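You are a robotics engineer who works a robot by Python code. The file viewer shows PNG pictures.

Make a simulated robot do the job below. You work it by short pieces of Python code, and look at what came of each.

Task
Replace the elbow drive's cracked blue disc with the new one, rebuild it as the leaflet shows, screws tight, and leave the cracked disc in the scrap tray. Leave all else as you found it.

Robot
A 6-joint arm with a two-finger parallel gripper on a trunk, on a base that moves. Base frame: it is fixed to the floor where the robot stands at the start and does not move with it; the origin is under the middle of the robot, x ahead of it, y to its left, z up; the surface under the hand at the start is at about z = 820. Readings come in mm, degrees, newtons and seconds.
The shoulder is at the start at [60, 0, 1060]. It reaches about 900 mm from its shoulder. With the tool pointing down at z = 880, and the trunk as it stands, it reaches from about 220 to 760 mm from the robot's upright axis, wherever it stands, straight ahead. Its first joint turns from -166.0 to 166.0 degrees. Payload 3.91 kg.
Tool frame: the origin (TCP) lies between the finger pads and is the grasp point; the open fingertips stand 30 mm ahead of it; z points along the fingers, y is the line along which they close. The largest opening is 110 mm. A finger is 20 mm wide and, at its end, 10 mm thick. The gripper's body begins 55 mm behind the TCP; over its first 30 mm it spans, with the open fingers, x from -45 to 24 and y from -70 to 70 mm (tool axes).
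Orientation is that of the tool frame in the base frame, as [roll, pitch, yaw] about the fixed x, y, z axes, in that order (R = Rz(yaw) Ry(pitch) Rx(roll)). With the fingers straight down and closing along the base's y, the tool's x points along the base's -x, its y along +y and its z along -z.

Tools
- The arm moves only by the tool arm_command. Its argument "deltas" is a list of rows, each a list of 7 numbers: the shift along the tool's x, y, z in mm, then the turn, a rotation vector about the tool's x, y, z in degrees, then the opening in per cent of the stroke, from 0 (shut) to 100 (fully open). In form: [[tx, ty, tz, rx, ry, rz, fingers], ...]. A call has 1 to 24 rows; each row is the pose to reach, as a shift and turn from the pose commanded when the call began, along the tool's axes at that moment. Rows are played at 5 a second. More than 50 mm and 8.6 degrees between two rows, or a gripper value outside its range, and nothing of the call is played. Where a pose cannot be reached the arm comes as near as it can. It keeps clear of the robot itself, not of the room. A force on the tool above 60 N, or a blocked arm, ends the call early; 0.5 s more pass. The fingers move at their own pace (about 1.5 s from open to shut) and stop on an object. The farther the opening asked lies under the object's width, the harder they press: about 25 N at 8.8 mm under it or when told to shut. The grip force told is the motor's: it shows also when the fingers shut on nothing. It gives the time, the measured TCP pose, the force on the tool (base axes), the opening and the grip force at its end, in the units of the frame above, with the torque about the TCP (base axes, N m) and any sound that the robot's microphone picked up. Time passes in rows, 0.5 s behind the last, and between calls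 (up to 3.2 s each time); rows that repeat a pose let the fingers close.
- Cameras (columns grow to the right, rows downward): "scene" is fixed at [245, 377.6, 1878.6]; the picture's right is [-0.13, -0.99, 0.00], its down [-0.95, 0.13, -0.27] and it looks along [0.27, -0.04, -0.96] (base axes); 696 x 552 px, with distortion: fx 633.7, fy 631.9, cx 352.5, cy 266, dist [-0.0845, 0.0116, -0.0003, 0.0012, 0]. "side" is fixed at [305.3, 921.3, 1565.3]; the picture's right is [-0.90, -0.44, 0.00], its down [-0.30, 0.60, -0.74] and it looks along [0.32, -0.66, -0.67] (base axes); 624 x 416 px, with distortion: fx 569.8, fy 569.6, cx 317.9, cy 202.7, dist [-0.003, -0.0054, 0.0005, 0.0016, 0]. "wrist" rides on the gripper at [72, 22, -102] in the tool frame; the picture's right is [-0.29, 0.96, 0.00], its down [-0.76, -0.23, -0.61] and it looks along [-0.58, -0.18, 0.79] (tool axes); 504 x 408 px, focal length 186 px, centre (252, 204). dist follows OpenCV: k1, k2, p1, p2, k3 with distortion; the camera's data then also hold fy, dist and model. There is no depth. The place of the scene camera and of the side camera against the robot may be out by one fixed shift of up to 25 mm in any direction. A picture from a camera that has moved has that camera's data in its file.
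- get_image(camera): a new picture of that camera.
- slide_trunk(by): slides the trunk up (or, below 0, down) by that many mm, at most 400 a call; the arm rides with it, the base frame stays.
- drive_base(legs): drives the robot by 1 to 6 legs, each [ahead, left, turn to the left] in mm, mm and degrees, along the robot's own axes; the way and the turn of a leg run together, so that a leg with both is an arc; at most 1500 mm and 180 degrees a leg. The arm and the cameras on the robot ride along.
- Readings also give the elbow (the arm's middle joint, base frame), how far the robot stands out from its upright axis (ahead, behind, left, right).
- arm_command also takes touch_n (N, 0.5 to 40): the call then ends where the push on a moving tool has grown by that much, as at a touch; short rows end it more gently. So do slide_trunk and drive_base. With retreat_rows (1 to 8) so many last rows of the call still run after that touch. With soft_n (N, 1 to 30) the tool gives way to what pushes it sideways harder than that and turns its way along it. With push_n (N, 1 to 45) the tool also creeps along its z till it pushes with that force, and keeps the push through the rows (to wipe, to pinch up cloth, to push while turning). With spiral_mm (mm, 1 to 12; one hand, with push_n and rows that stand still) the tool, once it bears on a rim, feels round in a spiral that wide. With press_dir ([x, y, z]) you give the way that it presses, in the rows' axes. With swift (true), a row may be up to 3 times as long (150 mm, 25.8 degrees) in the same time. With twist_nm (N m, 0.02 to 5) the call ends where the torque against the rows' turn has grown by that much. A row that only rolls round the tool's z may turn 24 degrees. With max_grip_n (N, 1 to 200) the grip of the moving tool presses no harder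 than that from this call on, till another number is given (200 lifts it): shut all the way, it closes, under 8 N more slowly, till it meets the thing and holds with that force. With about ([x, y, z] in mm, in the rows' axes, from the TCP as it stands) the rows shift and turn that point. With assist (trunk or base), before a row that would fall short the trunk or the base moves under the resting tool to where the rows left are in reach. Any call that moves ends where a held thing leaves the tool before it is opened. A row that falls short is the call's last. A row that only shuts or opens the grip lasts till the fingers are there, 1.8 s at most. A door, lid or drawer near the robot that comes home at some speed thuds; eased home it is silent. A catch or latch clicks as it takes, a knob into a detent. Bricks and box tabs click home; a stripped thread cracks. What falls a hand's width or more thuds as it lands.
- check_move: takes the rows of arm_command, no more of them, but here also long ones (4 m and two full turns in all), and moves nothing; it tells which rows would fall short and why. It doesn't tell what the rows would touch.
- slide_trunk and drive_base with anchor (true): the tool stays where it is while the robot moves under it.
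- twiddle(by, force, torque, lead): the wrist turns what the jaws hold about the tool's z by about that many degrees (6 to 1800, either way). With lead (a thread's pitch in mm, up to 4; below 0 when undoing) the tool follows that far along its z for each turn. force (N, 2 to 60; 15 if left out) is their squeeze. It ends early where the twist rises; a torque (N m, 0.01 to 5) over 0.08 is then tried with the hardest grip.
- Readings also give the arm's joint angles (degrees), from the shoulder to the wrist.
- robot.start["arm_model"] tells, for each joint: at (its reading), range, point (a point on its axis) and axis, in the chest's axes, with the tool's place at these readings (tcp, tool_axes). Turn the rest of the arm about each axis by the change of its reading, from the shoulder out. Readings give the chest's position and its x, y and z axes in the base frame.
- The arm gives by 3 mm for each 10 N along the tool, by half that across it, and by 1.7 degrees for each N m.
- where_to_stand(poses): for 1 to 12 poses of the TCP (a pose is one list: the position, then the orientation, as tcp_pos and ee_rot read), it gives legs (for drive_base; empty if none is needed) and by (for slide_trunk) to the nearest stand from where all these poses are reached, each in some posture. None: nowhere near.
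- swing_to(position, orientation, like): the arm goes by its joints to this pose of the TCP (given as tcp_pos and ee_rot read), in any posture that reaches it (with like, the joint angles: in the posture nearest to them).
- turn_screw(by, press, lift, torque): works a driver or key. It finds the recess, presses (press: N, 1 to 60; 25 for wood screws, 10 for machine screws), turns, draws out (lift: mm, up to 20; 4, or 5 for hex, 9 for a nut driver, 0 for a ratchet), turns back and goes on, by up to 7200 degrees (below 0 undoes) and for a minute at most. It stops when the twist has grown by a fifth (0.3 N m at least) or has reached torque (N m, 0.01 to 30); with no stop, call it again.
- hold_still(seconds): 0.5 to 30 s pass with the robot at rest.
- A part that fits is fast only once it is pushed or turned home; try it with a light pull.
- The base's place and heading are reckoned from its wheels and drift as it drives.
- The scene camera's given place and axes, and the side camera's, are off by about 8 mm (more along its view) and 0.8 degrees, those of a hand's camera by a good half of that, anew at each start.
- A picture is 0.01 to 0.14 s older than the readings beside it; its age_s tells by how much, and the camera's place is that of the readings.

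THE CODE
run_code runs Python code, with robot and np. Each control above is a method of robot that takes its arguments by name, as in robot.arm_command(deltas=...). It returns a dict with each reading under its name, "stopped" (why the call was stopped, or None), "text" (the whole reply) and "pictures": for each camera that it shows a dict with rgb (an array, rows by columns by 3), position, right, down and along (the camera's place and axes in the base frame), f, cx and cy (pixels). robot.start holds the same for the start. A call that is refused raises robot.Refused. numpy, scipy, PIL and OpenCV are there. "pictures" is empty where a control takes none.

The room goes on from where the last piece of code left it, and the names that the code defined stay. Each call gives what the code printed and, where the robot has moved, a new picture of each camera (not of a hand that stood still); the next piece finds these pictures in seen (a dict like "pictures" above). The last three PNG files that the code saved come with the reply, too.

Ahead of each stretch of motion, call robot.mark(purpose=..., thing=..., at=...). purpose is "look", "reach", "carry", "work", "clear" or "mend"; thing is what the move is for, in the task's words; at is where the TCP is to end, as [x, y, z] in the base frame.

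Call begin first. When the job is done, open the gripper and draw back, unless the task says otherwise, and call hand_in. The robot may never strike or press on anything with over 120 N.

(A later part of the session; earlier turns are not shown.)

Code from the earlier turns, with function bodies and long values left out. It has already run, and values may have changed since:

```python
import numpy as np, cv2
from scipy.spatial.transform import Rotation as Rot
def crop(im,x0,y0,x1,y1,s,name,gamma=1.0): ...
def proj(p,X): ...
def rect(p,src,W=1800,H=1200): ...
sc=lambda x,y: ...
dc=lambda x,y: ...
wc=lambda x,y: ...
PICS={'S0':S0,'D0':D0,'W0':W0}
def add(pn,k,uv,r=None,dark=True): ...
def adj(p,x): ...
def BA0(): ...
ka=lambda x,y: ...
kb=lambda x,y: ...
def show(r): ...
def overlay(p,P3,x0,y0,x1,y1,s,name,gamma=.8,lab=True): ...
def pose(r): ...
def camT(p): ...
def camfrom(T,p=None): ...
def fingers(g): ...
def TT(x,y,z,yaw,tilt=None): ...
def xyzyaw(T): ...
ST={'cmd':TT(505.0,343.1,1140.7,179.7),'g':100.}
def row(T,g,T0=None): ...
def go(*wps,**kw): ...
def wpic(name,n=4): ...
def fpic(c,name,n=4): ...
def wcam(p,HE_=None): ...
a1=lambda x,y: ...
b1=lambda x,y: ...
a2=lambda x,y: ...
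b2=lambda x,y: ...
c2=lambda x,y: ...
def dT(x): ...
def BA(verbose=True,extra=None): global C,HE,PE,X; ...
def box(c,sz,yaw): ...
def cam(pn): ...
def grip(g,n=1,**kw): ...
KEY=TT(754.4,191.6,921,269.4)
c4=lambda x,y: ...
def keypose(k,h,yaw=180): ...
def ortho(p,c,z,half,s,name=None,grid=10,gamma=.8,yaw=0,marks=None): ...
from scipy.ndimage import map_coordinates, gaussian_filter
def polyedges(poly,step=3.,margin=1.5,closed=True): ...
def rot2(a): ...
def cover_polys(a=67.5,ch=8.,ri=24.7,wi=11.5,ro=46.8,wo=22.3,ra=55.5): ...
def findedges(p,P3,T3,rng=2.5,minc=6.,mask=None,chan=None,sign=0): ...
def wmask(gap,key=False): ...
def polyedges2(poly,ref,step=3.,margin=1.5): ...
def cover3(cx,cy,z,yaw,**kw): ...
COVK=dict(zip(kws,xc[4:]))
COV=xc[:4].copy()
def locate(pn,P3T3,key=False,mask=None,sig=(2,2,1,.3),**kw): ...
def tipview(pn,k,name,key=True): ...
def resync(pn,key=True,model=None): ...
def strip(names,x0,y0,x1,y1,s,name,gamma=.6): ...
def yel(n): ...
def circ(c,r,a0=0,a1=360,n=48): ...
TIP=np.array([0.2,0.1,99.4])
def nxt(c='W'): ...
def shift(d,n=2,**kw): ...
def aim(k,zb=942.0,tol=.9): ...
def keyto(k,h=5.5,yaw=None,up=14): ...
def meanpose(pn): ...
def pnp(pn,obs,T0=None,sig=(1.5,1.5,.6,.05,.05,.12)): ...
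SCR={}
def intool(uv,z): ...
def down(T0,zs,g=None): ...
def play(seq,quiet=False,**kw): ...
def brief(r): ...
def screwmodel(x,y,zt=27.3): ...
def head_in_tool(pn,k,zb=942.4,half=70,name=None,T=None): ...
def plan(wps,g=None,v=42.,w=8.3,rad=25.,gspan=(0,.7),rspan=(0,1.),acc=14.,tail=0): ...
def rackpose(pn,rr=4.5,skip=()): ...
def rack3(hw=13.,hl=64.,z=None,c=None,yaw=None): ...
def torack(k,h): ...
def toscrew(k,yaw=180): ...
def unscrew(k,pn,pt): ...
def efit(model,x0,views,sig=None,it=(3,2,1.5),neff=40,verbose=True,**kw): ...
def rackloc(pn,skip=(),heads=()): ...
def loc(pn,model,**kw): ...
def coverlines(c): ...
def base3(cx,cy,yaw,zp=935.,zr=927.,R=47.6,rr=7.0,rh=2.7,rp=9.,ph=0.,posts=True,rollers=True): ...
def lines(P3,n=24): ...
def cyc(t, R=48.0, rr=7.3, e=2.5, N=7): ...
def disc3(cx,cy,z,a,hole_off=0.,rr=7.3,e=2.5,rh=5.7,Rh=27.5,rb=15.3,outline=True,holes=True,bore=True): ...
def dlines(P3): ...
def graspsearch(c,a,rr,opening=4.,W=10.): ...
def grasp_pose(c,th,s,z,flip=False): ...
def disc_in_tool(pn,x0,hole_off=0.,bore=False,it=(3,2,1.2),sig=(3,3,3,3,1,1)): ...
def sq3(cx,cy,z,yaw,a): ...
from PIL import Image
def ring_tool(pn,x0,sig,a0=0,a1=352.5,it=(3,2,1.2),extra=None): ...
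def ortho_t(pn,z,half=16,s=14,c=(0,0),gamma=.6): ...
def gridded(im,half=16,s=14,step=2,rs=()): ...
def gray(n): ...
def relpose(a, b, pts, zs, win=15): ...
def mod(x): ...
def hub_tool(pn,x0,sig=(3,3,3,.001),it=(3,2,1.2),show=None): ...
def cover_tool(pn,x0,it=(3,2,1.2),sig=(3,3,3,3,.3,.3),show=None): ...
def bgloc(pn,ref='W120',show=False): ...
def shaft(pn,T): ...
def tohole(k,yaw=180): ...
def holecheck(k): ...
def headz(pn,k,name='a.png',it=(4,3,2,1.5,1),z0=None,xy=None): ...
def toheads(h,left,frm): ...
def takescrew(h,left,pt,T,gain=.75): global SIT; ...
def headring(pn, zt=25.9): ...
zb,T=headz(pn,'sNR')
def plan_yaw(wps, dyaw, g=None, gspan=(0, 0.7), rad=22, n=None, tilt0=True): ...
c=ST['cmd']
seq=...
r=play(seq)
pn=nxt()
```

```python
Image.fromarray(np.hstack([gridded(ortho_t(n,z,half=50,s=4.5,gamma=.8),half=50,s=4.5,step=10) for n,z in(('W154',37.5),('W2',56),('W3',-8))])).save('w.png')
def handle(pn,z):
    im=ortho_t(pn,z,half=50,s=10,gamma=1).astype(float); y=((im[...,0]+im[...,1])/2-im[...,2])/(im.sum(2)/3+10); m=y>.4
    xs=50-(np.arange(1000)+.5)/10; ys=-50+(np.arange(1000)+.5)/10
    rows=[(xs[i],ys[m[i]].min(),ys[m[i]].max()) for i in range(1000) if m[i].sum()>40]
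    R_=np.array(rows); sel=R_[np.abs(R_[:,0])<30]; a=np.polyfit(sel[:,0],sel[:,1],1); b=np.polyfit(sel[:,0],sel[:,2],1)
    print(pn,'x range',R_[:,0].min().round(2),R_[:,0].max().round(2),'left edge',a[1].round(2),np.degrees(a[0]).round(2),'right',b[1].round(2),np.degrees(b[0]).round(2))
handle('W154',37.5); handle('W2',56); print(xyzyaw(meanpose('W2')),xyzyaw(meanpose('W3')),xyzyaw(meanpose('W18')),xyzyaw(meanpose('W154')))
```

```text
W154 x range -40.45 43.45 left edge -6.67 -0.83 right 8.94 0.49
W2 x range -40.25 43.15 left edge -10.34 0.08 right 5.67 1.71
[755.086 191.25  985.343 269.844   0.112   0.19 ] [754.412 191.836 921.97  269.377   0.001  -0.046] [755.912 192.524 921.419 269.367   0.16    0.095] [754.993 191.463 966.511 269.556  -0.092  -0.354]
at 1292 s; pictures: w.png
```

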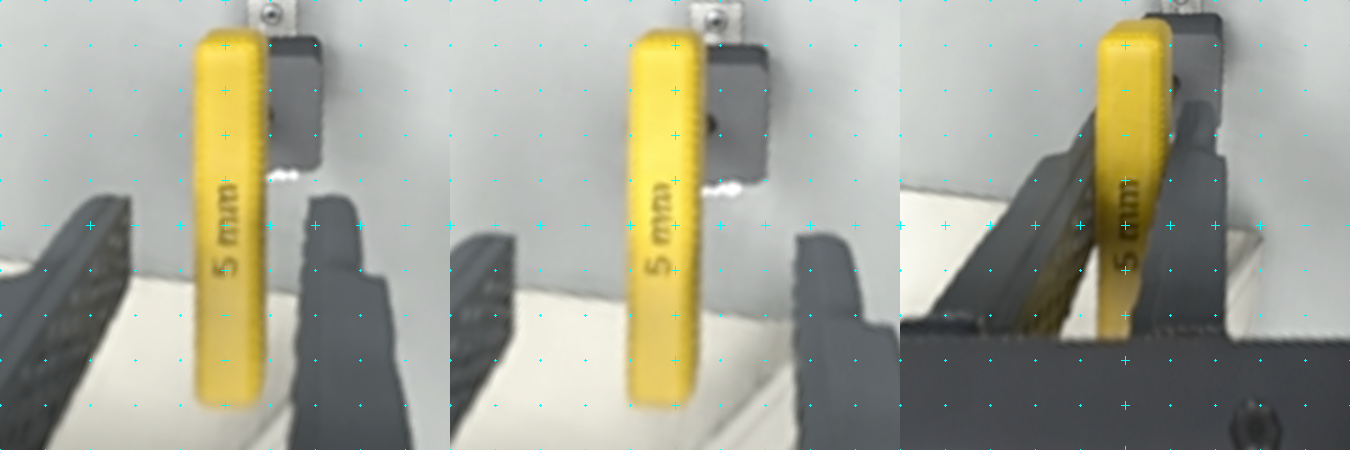

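```python
ST['cmd']=meanpose('W154')
r=go(TT(754.7,191.7,921.5,269.4),acc=6,g=27,v=14)
pn=nxt(); p=wpic(pn,6)
Image.fromarray(np.hstack([gridded(ortho_t(n,z,half=50,s=5,gamma=.8),half=50,s=5,step=10) for n,z in((pn,-8),('W3',-8))])).save('w.png')
handle(pn,-8); handle('W3',-8)
```

```text
t: 1293.9 | tcp_pos: [753.4, 191.2, 921.9] | ee_rot: [179.6, -0.1, -90.5] | force: [0.2, -0.2, 0.2] | wrist_torque: [0.0, 0.0, 0.0] | finger_gap: 30.0 | finger_force: 0.0
W155 cmd [754.7 191.7 921.5 269.4   0.    0. ] 
  read-cmd [-1.3   -0.5    0.4    0.1   -0.097  0.401] cam-cmd [-0.684 -0.126  0.174  0.033 -0.059  0.39 ]
W155 x range -25.65 44.95 left edge -10.38 5.93 right 8.35 1.66
W3 x range -25.25 45.75 left edge -10.77 13.92 right 5.68 11.65
at 1294 s; pictures: scene, wrist, side, w.png
```

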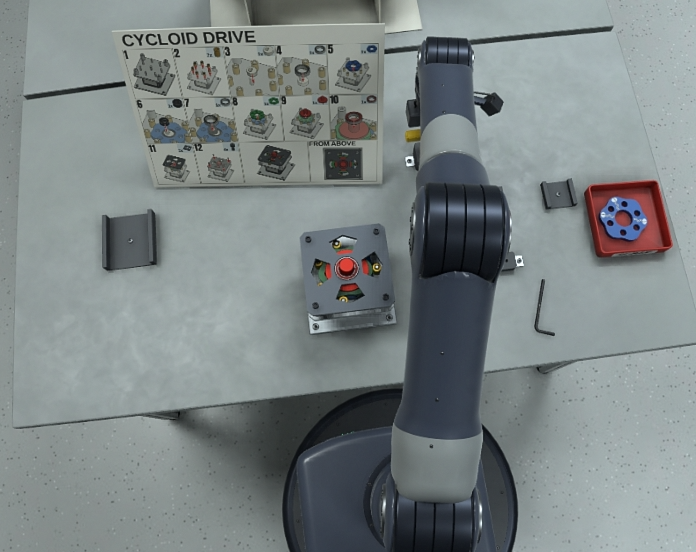

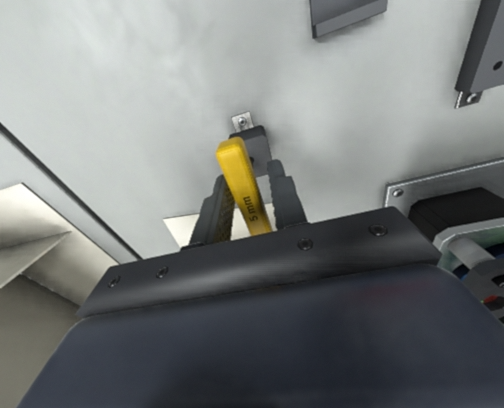

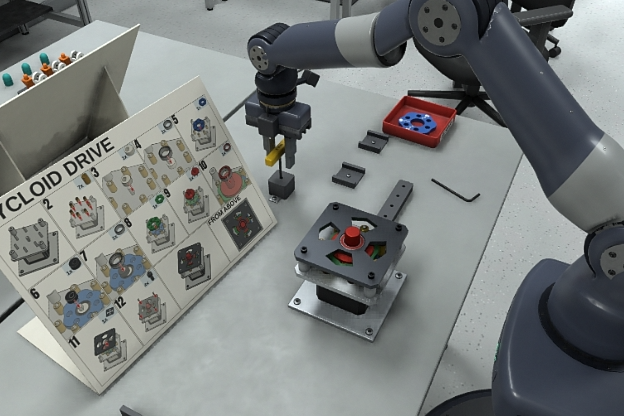

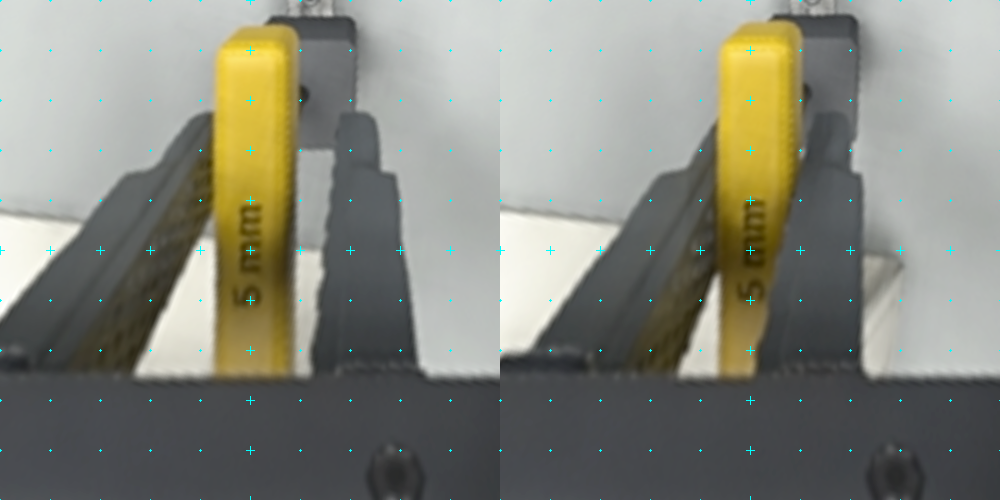

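```python
T=ST['cmd'].copy(); T[0,3]+=.4; T[1,3]+=.6
T[:3,:3]=Rot.from_rotvec([0,np.radians(-.2),0]).as_matrix()@T[:3,:3]; print(xyzyaw(T))
r=play([(T,22),(T,0)])
pn=nxt(); p=wpic(pn,8); KEYG=pn
Image.fromarray(np.hstack([gridded(ortho_t(n,z,half=50,s=5,gamma=.8),half=50,s=5,step=10) for n,z in((pn,-8),('W3',-8))])).save('w.png')
print(yel(pn),yel('W3'),yel('W4'),yel('W14'))
```

```text
[755.1 192.3 921.5 269.4   0.   -0.2]
t: 1294.6 | tcp_pos: [753.9, 192.3, 921.2] | ee_rot: [179.9, -0.2, -90.5] | force: [0.4, -0.1, -0.3] | wrist_torque: [0.02, -0.02, -0.01] | finger_gap: 15.3 | finger_force: 25.3
W156 cmd [755.1 192.3 921.5 269.4   0.   -0.2] 
  read-cmd [-1.2    0.    -0.3    0.1   -0.199  0.302] cam-cmd [-0.804 -0.814  0.183 -0.01  -0.099  0.183]
(np.float64(2316.5376157797173), np.float64(240.0797235083244), np.float64(177.54325198375435), np.float64(570.0957613410299)) (np.float64(2326.351628397286), np.float64(240.05217274938485), np.float64(177.1123359800551), np.float64(589.3147158956026)) (np.float64(2147.778986298441), np.float64(240.07803642435871), np.float64(177.09182793926522), np.float64(537.5880976297572)) (np.float64(2129.0352243244643), np.float64(239.41598127059612), np.float64(175.52859731432105), np.float64(570.5394281743199))
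at 1295 s; pictures: scene, wrist, side, w.png
```

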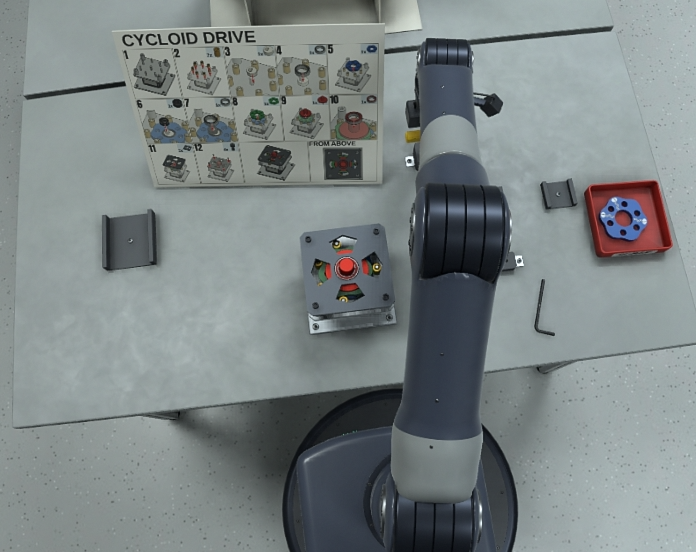

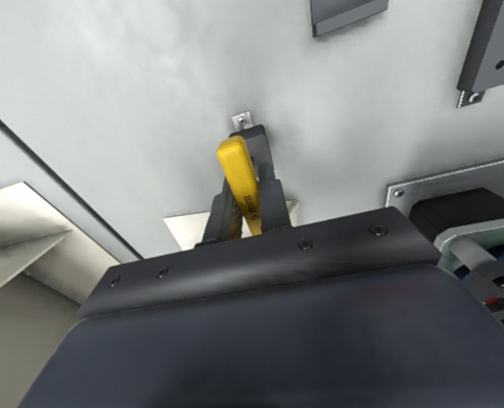

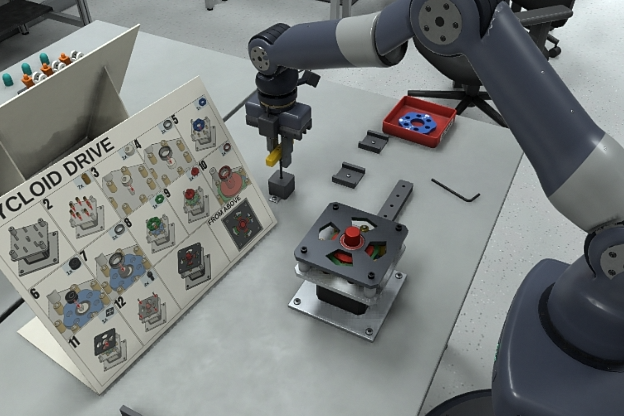

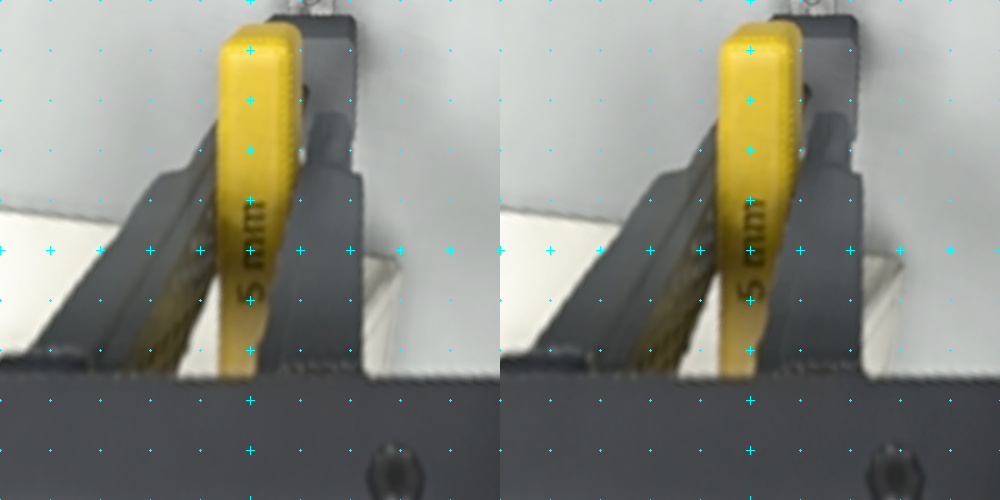

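```python
HZ={'sFR':947.4,'sNL':948.6,'sFL':948.6,'sNR':948.6}
def kpose(k,h,yaw):
    T=TT(0,0,0,yaw); T[:3,3]=np.r_[SCR[k],HZ[k]+h]-T[:3,:3]@TIP; return T
def keycheck(k):
    pn=nxt(); p=wpic(pn,8); T=loc(pn,cover3(*COV,**COVK),key=True,it=(4,3,2,1.5,1))
    tip=(T@np.r_[TIP,1])[:3]; e=SCR[k]-tip[:2]; print('tip',tip,'screw minus tip',e)
    pt=head_in_tool(pn,k,zb=HZ[k]-5,T=T)
    q=cam(pn); uv=proj(q,[*SCR[k],HZ[k]])[0].round().astype(int)
    overlay(q,{'h':circ([*SCR[k],HZ[k]],4.25,0,360,33)[0],'tip':circ(tip,2.3,0,360,33)[0]},uv[0]-18,uv[1]-18,uv[0]+18,uv[1]+18,14,'a.png',.55)
    crop(p['rgb'],uv[0]-18,uv[1]-18,uv[0]+18,uv[1]+18,14,'b.png',gamma=.55)
    Image.fromarray(np.hstack([np.array(Image.open('a.png')),np.array(Image.open('b.png'))])).save('b.png')
    return e,tip,T
robot.mark(purpose="carry", thing="hex key to the far-right screw", at=[*SCR['sFR'],1052])
Tm=meanpose(KEYG); Tm[:3,3]=(Tm[:3,3]+[754.4,191.7,921.3])/2; ST['cmd']=Tm; c=Tm
Tk=kpose('sFR',6,180); a=Tk.copy(); a[2,3]=1072; b=Tk.copy(); b[2,3]+=7
seq=plan([TT(c[0,3],c[1,3],1000,0),TT(700,228,1072,0),a,b],rad=20,acc=8,rspan=(.17,.97))+down(Tk,[Tk[2,3]+3,Tk[2,3]+1,Tk[2,3]])
r=play(seq)
e,tip,T=keycheck('sFR')
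```

```text
t: 1299.6 | tcp_pos: [589.3, 311.9, 1051.9] | ee_rot: [179.8, -0.1, 179.7] | force: [0.0, -0.1, -0.5] | wrist_torque: [-0.02, 0.02, -0.06] | finger_gap: 15.3 | finger_force: 25.3
W157 cmd [ 585.279  309.979 1052.8    180.       0.      -0.   ] 
  read-cmd [ 4.021  1.921 -0.9   -0.3    0.201  0.099] cam-cmd [ 1.315  1.949  1.057 -0.26   0.255  0.115]
  efit n [246] med px [0.11]
  located W157 offset [-1.854 -0.314  0.543  0.076]
  actual [ 586.092  311.6   1053.422  179.896    0.227    0.108] minus cmd [ 0.814  1.621  0.622 -0.104  0.227  0.108]
tip [585.705 312.095 954.024] screw minus tip [-0.627 -2.016]
  efit n [21] med px [0.07]
W157 sFR head in tool [  1.237  -1.33  108.52 ] z used 1053.42
at 1300 s; pictures: scene, wrist, side, a.png, b.png
```

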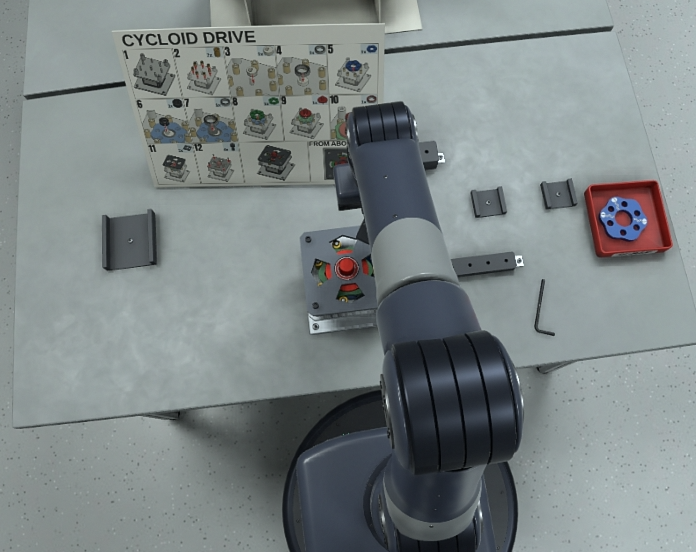

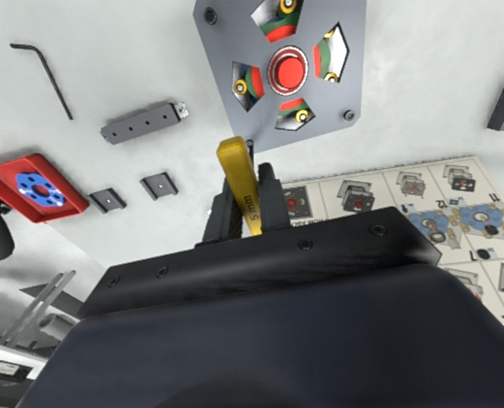

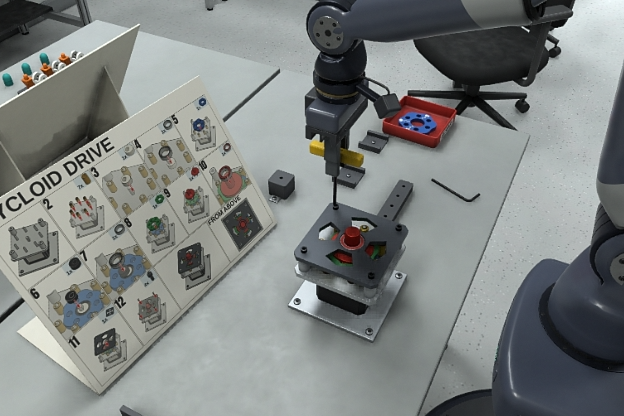

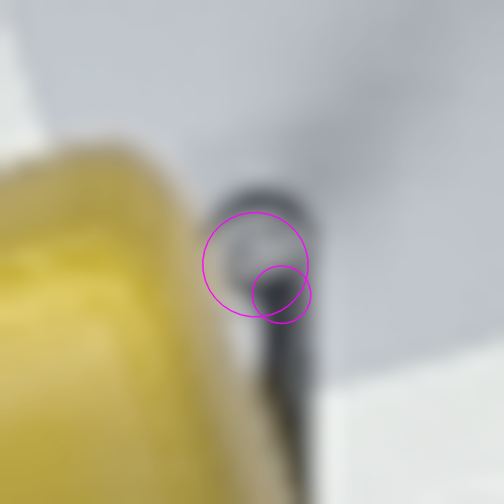

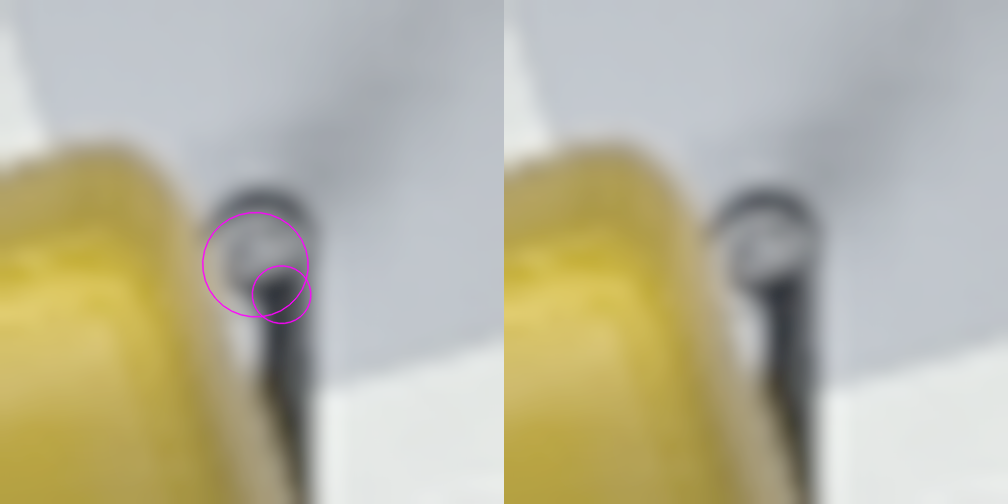

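```python
T=ST['cmd'].copy(); T[:3,3]+=[-.65,-1.45,-.8]
r=play([(T,0)],quiet=True)
e,tip,T=keycheck('sFR')
```

```text
W158 cmd [ 584.629  308.529 1052.     180.       0.      -0.   ] 
  read-cmd [ 0.471  1.771  0.1   -0.3    0.301  0.098] cam-cmd [ 0.895  1.702  0.529 -0.415  0.31   0.121]
  efit n [245] med px [0.11]
  located W158 offset [ 0.592 -0.014 -0.154  0.123]
  actual [ 585.904  310.252 1052.16   179.865    0.305    0.111] minus cmd [ 1.275  1.723  0.16  -0.135  0.305  0.111]
tip [585.512 310.881 952.763] screw minus tip [-0.433 -0.802]
  efit n [21] med px [0.09]
W158 sFR head in tool [  1.075  -0.206 107.263] z used 1052.16
at 1300 s; pictures: scene, wrist, side, a.png, b.png
```

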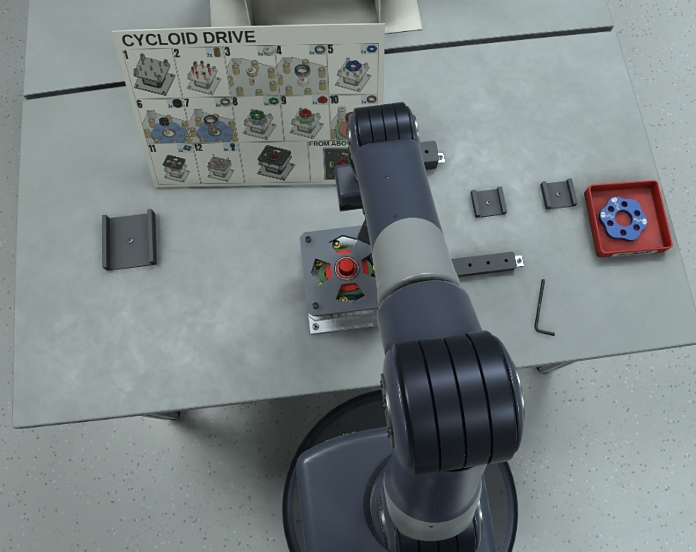

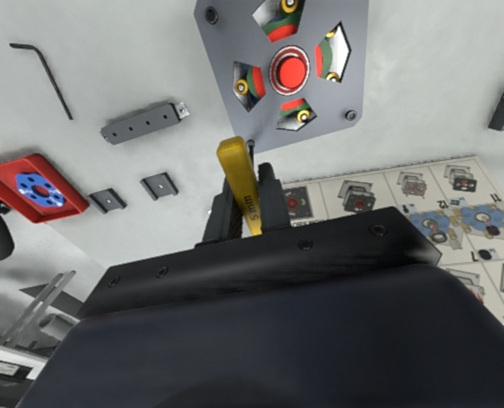

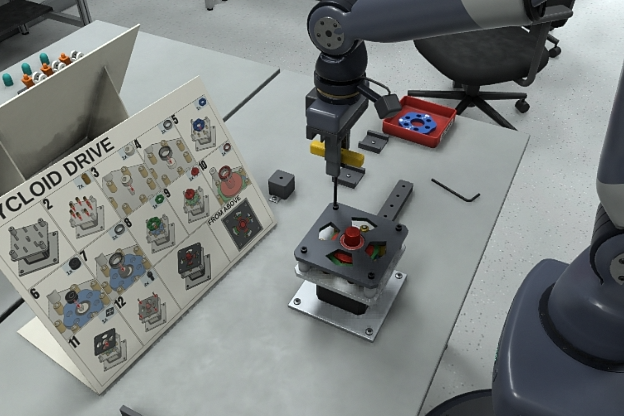

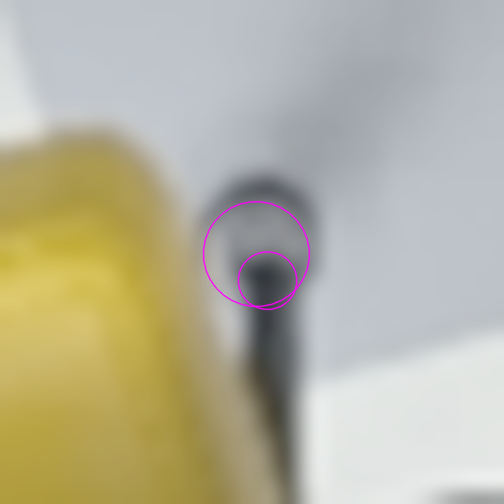

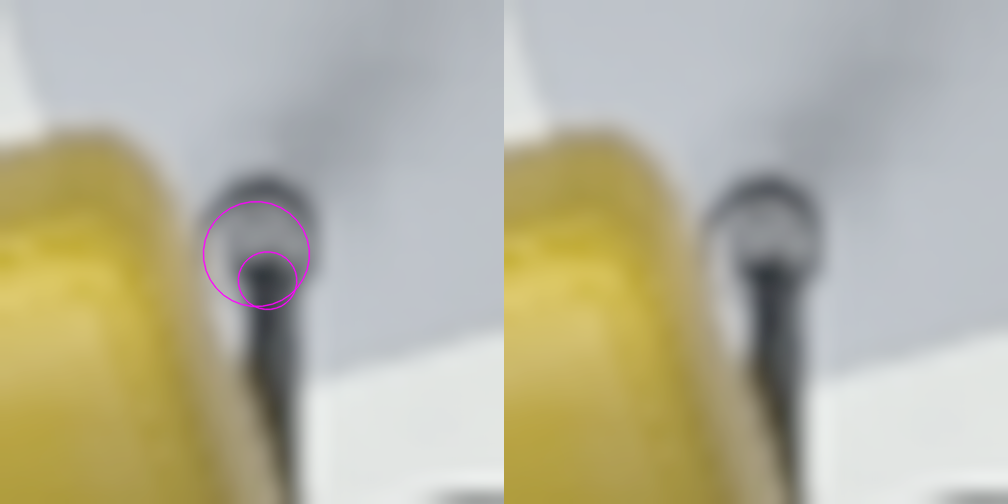

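```python
robot.mark(purpose="work", thing="tighten the far-right cover screw", at=[*SCR['sFR'],1044])
r=robot.turn_screw(by=1440,press=10,lift=5); brief(r); print(r['text'])
ST['cmd']=pose(r); pn=nxt(); p=wpic(pn,8); print(yel(pn))
d=fpic('side',nxt('D'),8); crop(d['rgb'],295,120,385,230,8,'d.png',gamma=.7)
```

```text
t: 1342.5 | tcp_pos: [586.2, 311.2, 1046.7] | ee_rot: [-179.8, -0.7, 158.5] | force: [-0.8, -0.2, 1.5] | wrist_torque: [-0.04, 0.12, 0.01] | finger_gap: 15.3 | finger_force: 24.8 | turned: 19.0 | stopped: the grip bears no more twist
t: 1342.5
tcp_pos: [586.2, 311.2, 1046.7]
ee_rot: [-179.8, -0.7, 158.5]
force: [-0.8, -0.2, 1.5]
wrist_torque: [-0.04, 0.12, 0.01]
finger_gap: 15.3
finger_force: 24.8
joint angles: [-0.7, 23.6, 0.0, 88.4, 0.1, 68.6, 21.8]
elbow: [288.0, 309.9, 1404.0]
trunk travel left (down, up): [-500.0, 90.0]
robot x, y, heading: [110.8, 308.9, -0.3]
stands out: [526.0, 296.0, 296.0, 296.0]
chest position: [108.5, 308.9, 1059.4]
chest axes: [[1.0, -0.0062, -0.0005], [0.0062, 1.0, -0.0004], [0.0005, 0.0004, 1.0]]
turned: 19.0
stopped: the grip bears no more twist
W159 cmd [ 586.2    311.2   1046.7    158.5      0.07     0.725] 
  read-cmd [0. 0. 0. 0. 0. 0.] cam-cmd [-0.733 -1.268  0.602 -0.06  -0.098 -0.213]
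(np.float64(2129.5617020629343), np.float64(239.55069541683125), np.float64(175.93953677375814), np.float64(538.3401067603196))
at 1343 s; pictures: scene, wrist, side, d.png
```

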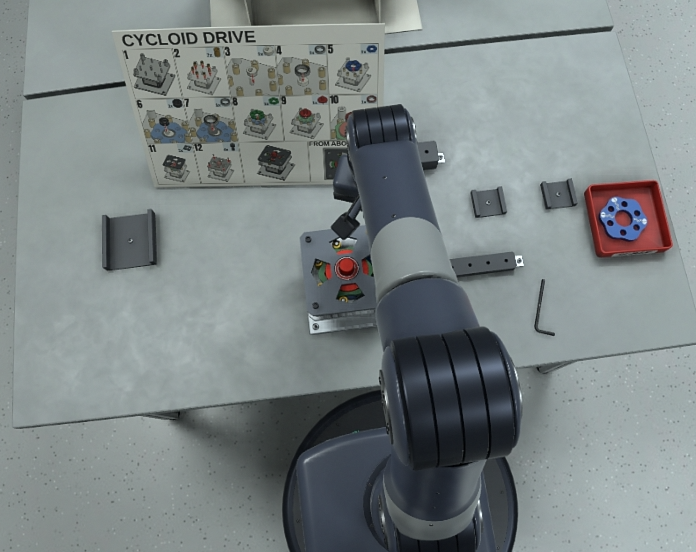

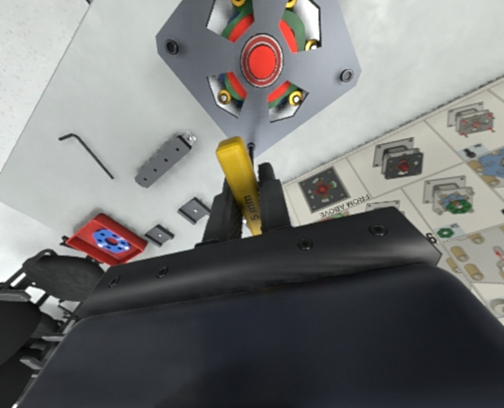

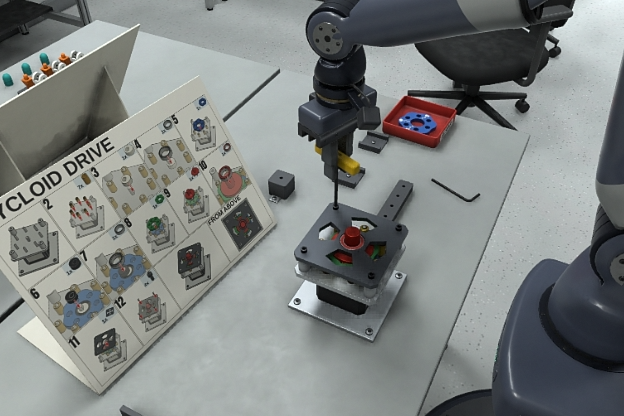

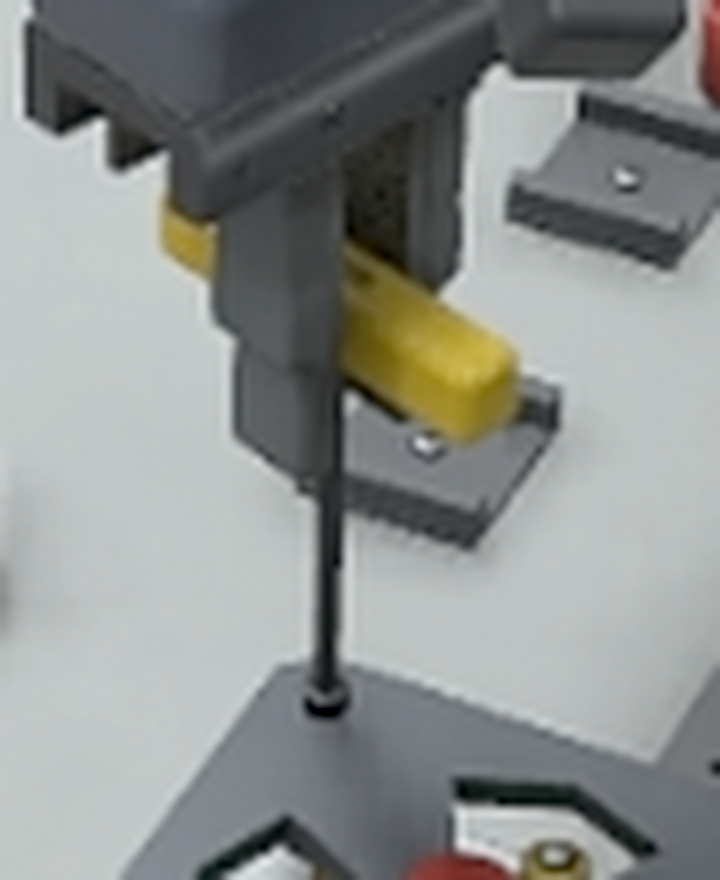

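```python
def nextscrew(k,pn,yaw=None,zc=1074):
    T=loc(pn,cover3(*COV,**COVK),key=True,it=(4,3,2,1.5,1)); Tm=meanpose(pn)
    if np.linalg.norm(T[:3,3]-Tm[:3,3])>3.5: T=Tm; print('using readings')
    ST['cmd']=T.copy(); ST['g']=0; c=T; yaw=xyzyaw(T)[3] if yaw is None else yaw
    robot.mark(purpose="carry", thing="hex key to the next cover screw", at=[*SCR[k],1053])
    Tk=kpose(k,5.5,yaw); a=Tk.copy(); a[2,3]=zc; b=Tk.copy(); b[2,3]+=6
    seq=plan([TT(c[0,3],c[1,3],zc,0),a,b],rad=10,acc=7,rspan=(.1,1.))+down(Tk,[Tk[2,3]+2.5,Tk[2,3]+.7,Tk[2,3]])
    r=play(seq); return keycheck(k)
e,tip,T=nextscrew('sNL','W159')
```

```text
efit n [226] med px [0.14]
  located W159 offset [-0.484  0.34  -0.676  0.021]
  actual [ 585.35   310.906 1046.325  158.591    0.02     0.618] minus cmd [-0.85  -0.294 -0.375  0.091 -0.05  -0.107]
t: 1345.5 | tcp_pos: [479.6, 419.2, 1054.6] | ee_rot: [179.7, 0.1, 158.5] | force: [-0.1, -0.1, -0.8] | wrist_torque: [0.01, 0.01, 0.0] | finger_gap: 15.3 | finger_force: 24.6
W161 cmd [ 479.655  419.267 1053.5    158.591    0.      -0.   ] 
  read-cmd [-0.055 -0.067  1.1   -0.091  0.242 -0.203] cam-cmd [ 0.32  -0.499  0.869 -0.155  0.22  -0.338]
  efit n [97] med px [0.17]
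  located W161 offset [ 2.226 -1.394 -1.744 -0.006]
  actual [ 482.014  417.59  1052.741  158.562    0.232   -0.27 ] minus cmd [ 2.359 -1.677 -0.759 -0.029  0.232 -0.27 ]
tip [482.333 418.158 953.343] screw minus tip [-2.827  1.275]
  efit n [21] med px [0.15]
W161 sNL head in tool [  2.159   0.284 106.638] z used 1052.74
at 1345 s; pictures: scene, wrist, side, a.png, b.png
```

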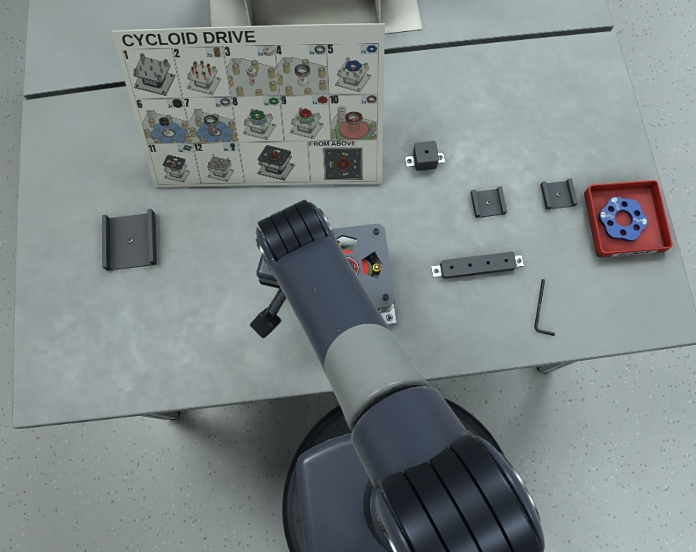

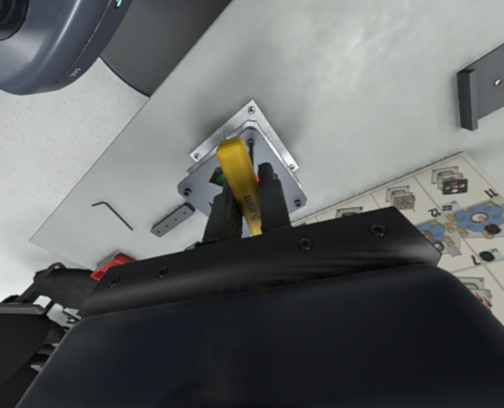

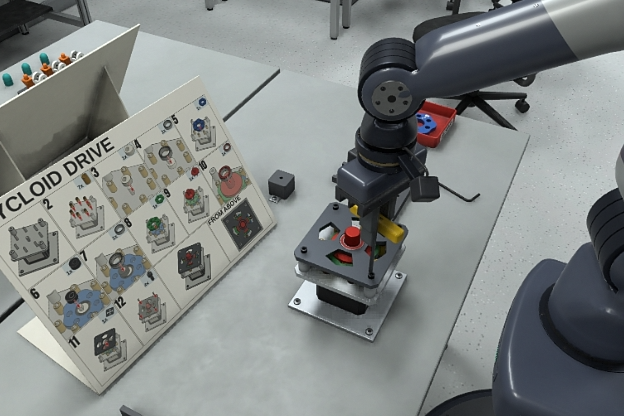

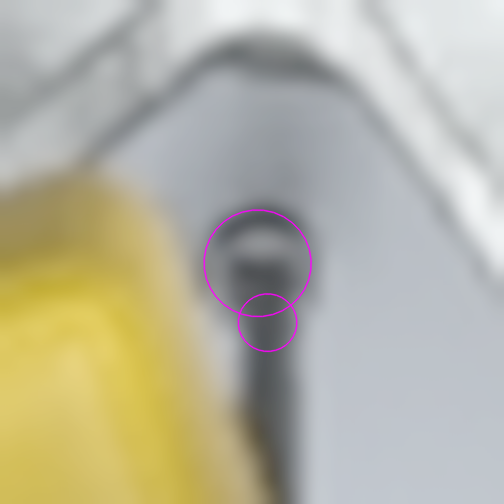

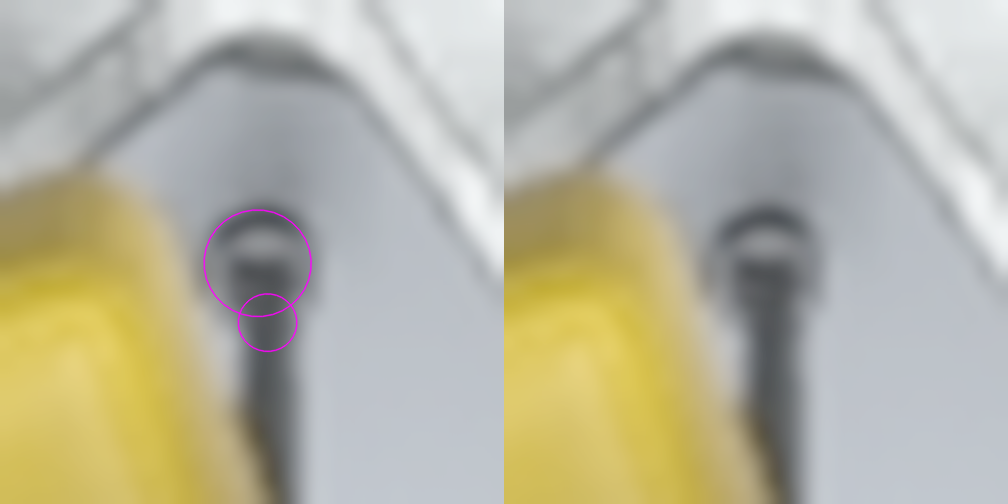

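```python
def keyaim(k,pn=None):
    if pn is None: pn=nxt(); wpic(pn,8)
    p=PICS[pn]; T=meanpose(pn); T[2,3]=(2*T[2,3]+p['cmd'][2,3])/3
    pt=head_in_tool(pn,k,zb=HZ[k]-5,T=T,name='a.png'); return pt
pt=keyaim('sNL','W161'); print(head_in_tool('W159','sFR',zb=942.2,T=PICS['W159']['T']))
T=ST['cmd'].copy(); T[:3,3]+=T[:3,:2]@pt[:2]*.8
r=play([(T,0)],quiet=True)
pt=keyaim('sNL')
d=fpic('side',nxt('D'),10); crop(d['rgb'],350,240,395,290,16,'d.png',gamma=.6)
```

```text
efit n [21] med px [0.16]
W161 sNL head in tool [  1.728   0.144 108.054] z used 1054.16
  efit n [21] med px [0.07]
W159 sFR head in tool [ -0.501  -0.09  101.626] z used 1046.33
[ -0.501  -0.09  101.626]
W162 cmd [ 478.41   419.878 1053.5    158.591    0.      -0.   ] 
  read-cmd [ 0.39  -0.478  0.2   -0.091  0.206 -0.296] cam-cmd [ 0.427 -1.73   0.582 -0.144  0.314 -0.423]
  efit n [21] med px [0.05]
W162 sNL head in tool [  0.558   1.095 107.669] z used 1053.76
at 1346 s; pictures: scene, wrist, side, a.png, d.png
```

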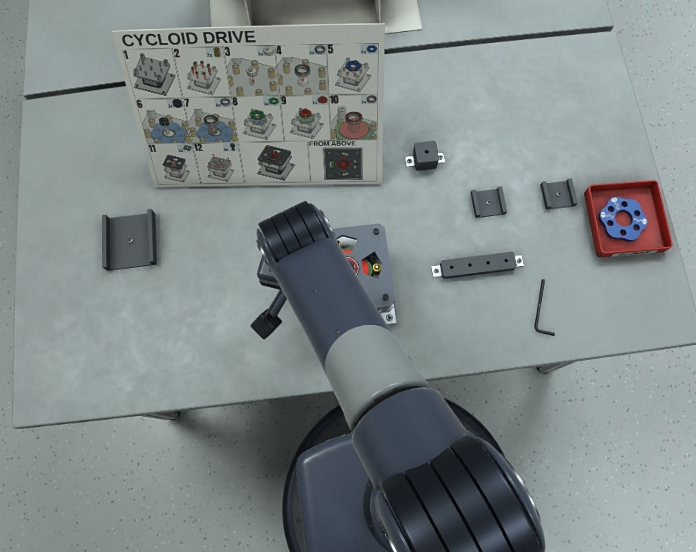

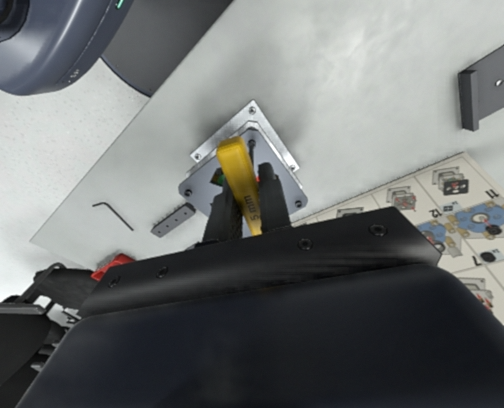

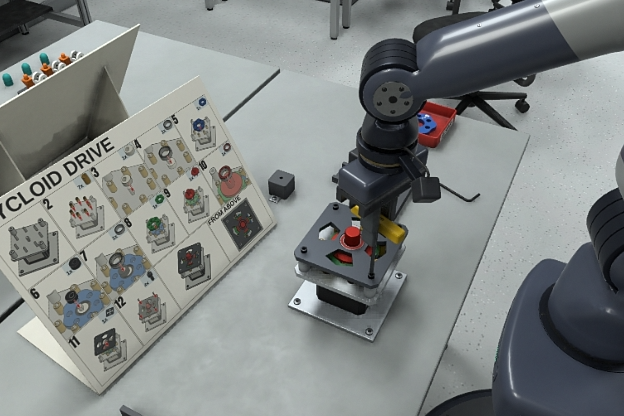

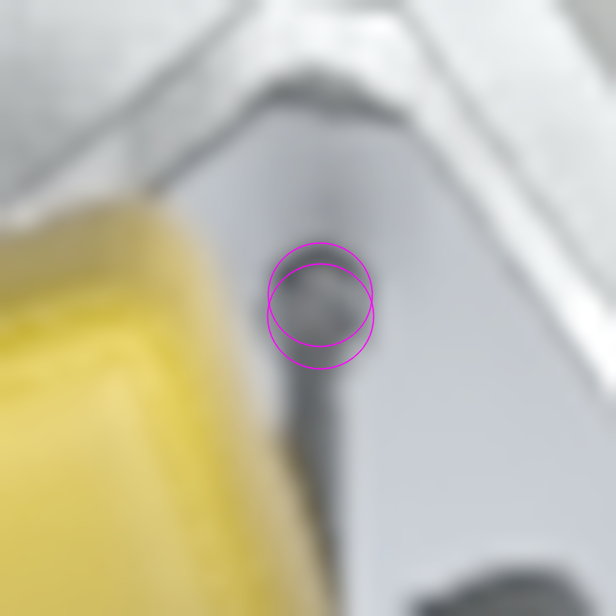

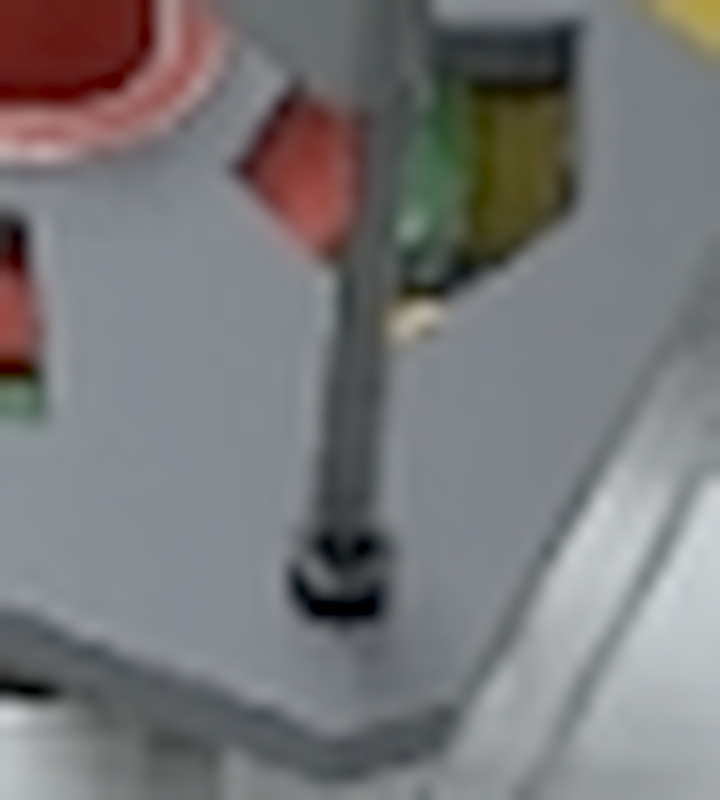

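```python
T=ST['cmd'].copy(); T[:3,3]+=T[:3,:2]@(pt[:2]-[-.2,0])*.75
r=play([(T,0)],quiet=True)
pt=keyaim('sNL')
if np.linalg.norm(pt[:2]-[-.2,0])<1.1:
    robot.mark(purpose="work", thing="tighten the near-left cover screw", at=[*SCR['sNL'],1044])
    r=robot.turn_screw(by=1440,press=10,lift=5); brief(r)
    ST['cmd']=pose(r); pn=nxt(); p=wpic(pn,8); print(yel(pn))
    d=fpic('side',nxt('D'),10); crop(d['rgb'],350,240,395,290,16,'d.png',gamma=.6)
```

```text
W164 cmd [ 478.181  420.851 1053.5    158.591    0.      -0.   ] 
  read-cmd [ 0.219  0.749 -0.8   -0.091  0.206 -0.296] cam-cmd [ 0.441 -1.256  0.517 -0.247  0.176 -0.35 ]
  efit n [21] med px [0.08]
W164 sNL head in tool [ -0.133  -0.063 107.308] z used 1053.41
t: 1400.2 | tcp_pos: [479.8, 420.3, 1052.5] | ee_rot: [179.8, -1.0, 58.5] | force: [0.2, 0.1, 0.1] | wrist_torque: [0.01, -0.02, -0.02] | finger_gap: 15.3 | finger_force: 24.9 | turned: 111.0
W165 cmd [ 479.8    420.3   1052.5     58.5      0.748   -0.693] 
  read-cmd [0. 0. 0. 0. 0. 0.] cam-cmd [-2.497 -0.864  0.48  -0.238 -0.136  0.085]
(np.float64(2200.7190679220294), np.float64(239.94952777697142), np.float64(175.8405864720049), np.float64(570.8111674514674))
at 1400 s; pictures: scene, wrist, side, a.png, d.png
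```

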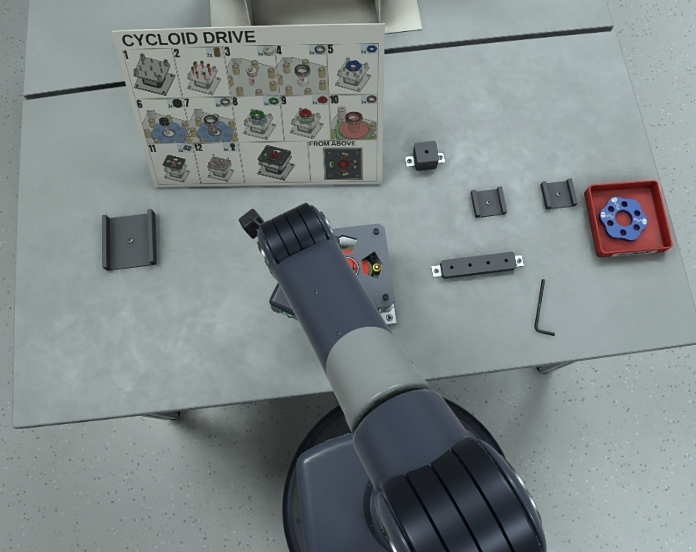

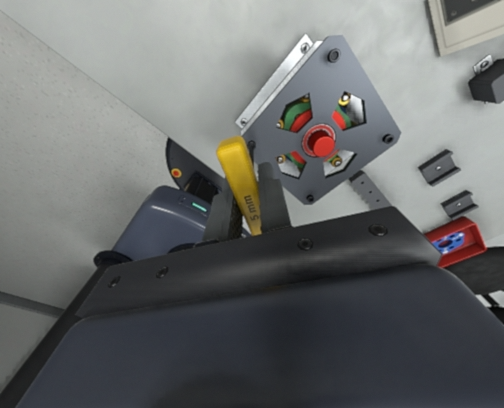

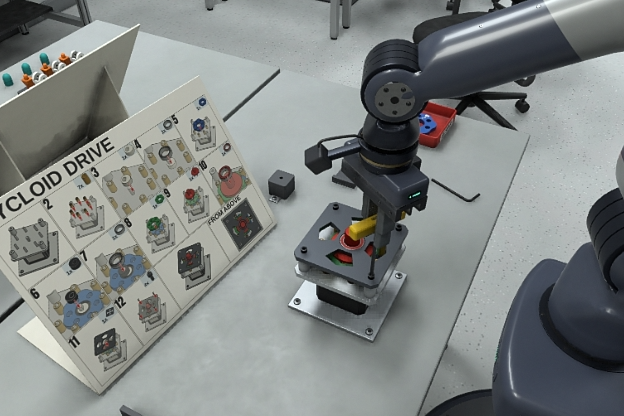

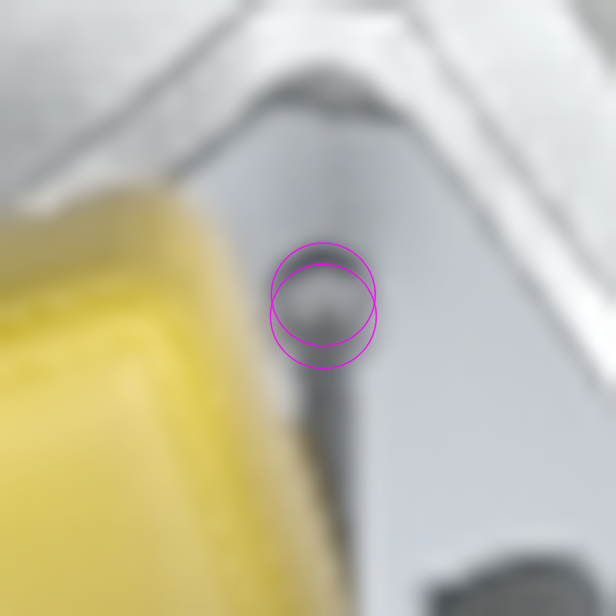

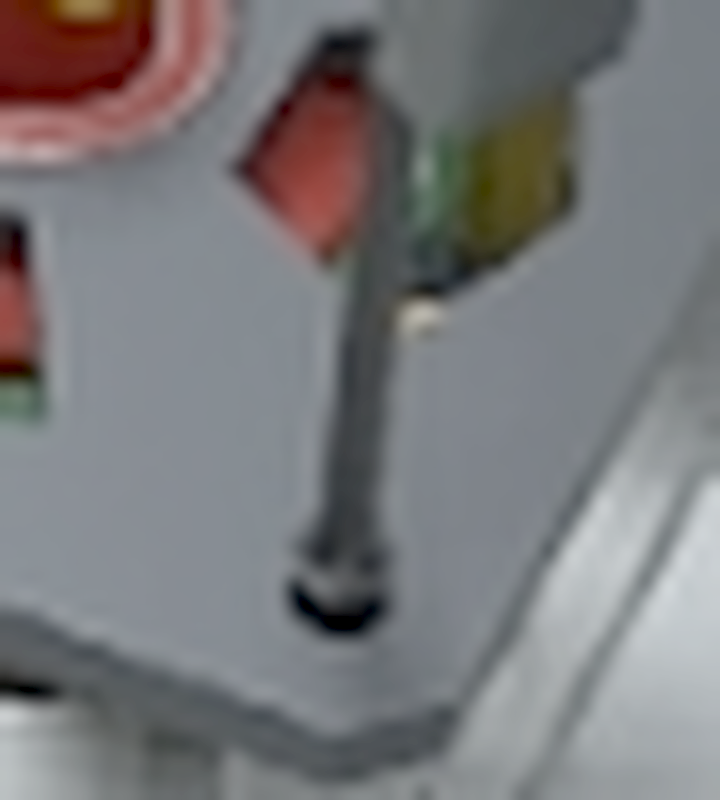

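```python
print([k for k in PICS if k[0]=='D'])
def sidestrip(names,k,s=18,half=9,gamma=.6):
    q=cam('D0'); uv=proj(q,[*SCR[k],945])[0].round().astype(int); ims=[]
    for n in names:
        a=cv2.resize(PICS[n]['rgb'][uv[1]-half:uv[1]+half,uv[0]-half:uv[0]+half],None,fx=s,fy=s,interpolation=cv2.INTER_LANCZOS4)
        a=np.ascontiguousarray((255*(a/255.)**gamma).astype(np.uint8)); cv2.putText(a,n+' '+k,(5,20),0,.7,(255,0,255),2)
        for y in range(0,a.shape[0],s*2): cv2.line(a,(0,y),(12,y),(0,255,255),1)
        ims.append(a)
    return np.hstack(ims)
Image.fromarray(np.vstack([sidestrip(['D0','D147','D163','D166'],k) for k in('sNL','sFR','sFL')])).save('d.png')
def darkbottom(n,k):
    q=cam('D0'); uv=proj(q,[*SCR[k],943])[0]; g=PICS[n]['rgb'].astype(float).mean(2)
    vs=np.arange(-2,7,.05); prof=np.mean([map_coordinates(g,[uv[1]+vs,np.full(len(vs),uv[0]+du)],order=3) for du in(-1,-.5,0,.5,1)],0)
    i0=np.argmin(prof[:120]); bg=prof[-25:].mean(); th=(prof[i0]+bg)/2; i=i0+np.argmax(prof[i0:]>th)
    sc_=proj(q,[*SCR[k],942])[0][1]-proj(q,[*SCR[k],943])[0][1]
    return round(vs[i]/sc_,2)
for k in('sNL','sFR','sFL','sNR'): print(k,[(n,darkbottom(n,k)) for n in('D0','D147','D153','D160','D163','D166')])
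```

```text
['D0', 'D1', 'D2', 'D4', 'D5', 'D6', 'D8', 'D17', 'D22', 'D25', 'Dx', 'D44', 'D48', 'D51', 'D53', 'D58', 'D61', 'D65', 'D68', 'D77', 'D82', 'D84', 'D87', 'D103', 'D118', 'D133', 'D147', 'D153', 'D160', 'D163', 'D166']
sNL [('D0', np.float64(5.86)), ('D147', np.float64(4.24)), ('D153', np.float64(4.24)), ('D160', np.float64(4.34)), ('D163', np.float64(4.24)), ('D166', np.float64(5.65))]
sFR [('D0', np.float64(4.59)), ('D147', np.float64(4.7)), ('D153', np.float64(4.59)), ('D160', np.float64(4.7)), ('D163', np.float64(4.59)), ('D166', np.float64(4.59))]
sFL [('D0', np.float64(5.1)), ('D147', np.float64(4.01)), ('D153', np.float64(4.01)), ('D160', np.float64(3.8)), ('D163', np.float64(3.8)), ('D166', np.float64(3.8))]
sNR [('D0', np.float64(5.22)), ('D147', np.float64(3.15)), ('D153', np.float64(-4.35)), ('D160', np.float64(3.81)), ('D163', np.float64(2.17)), ('D166', np.float64(3.7))]
at 1400 s; pictures: d.png
```

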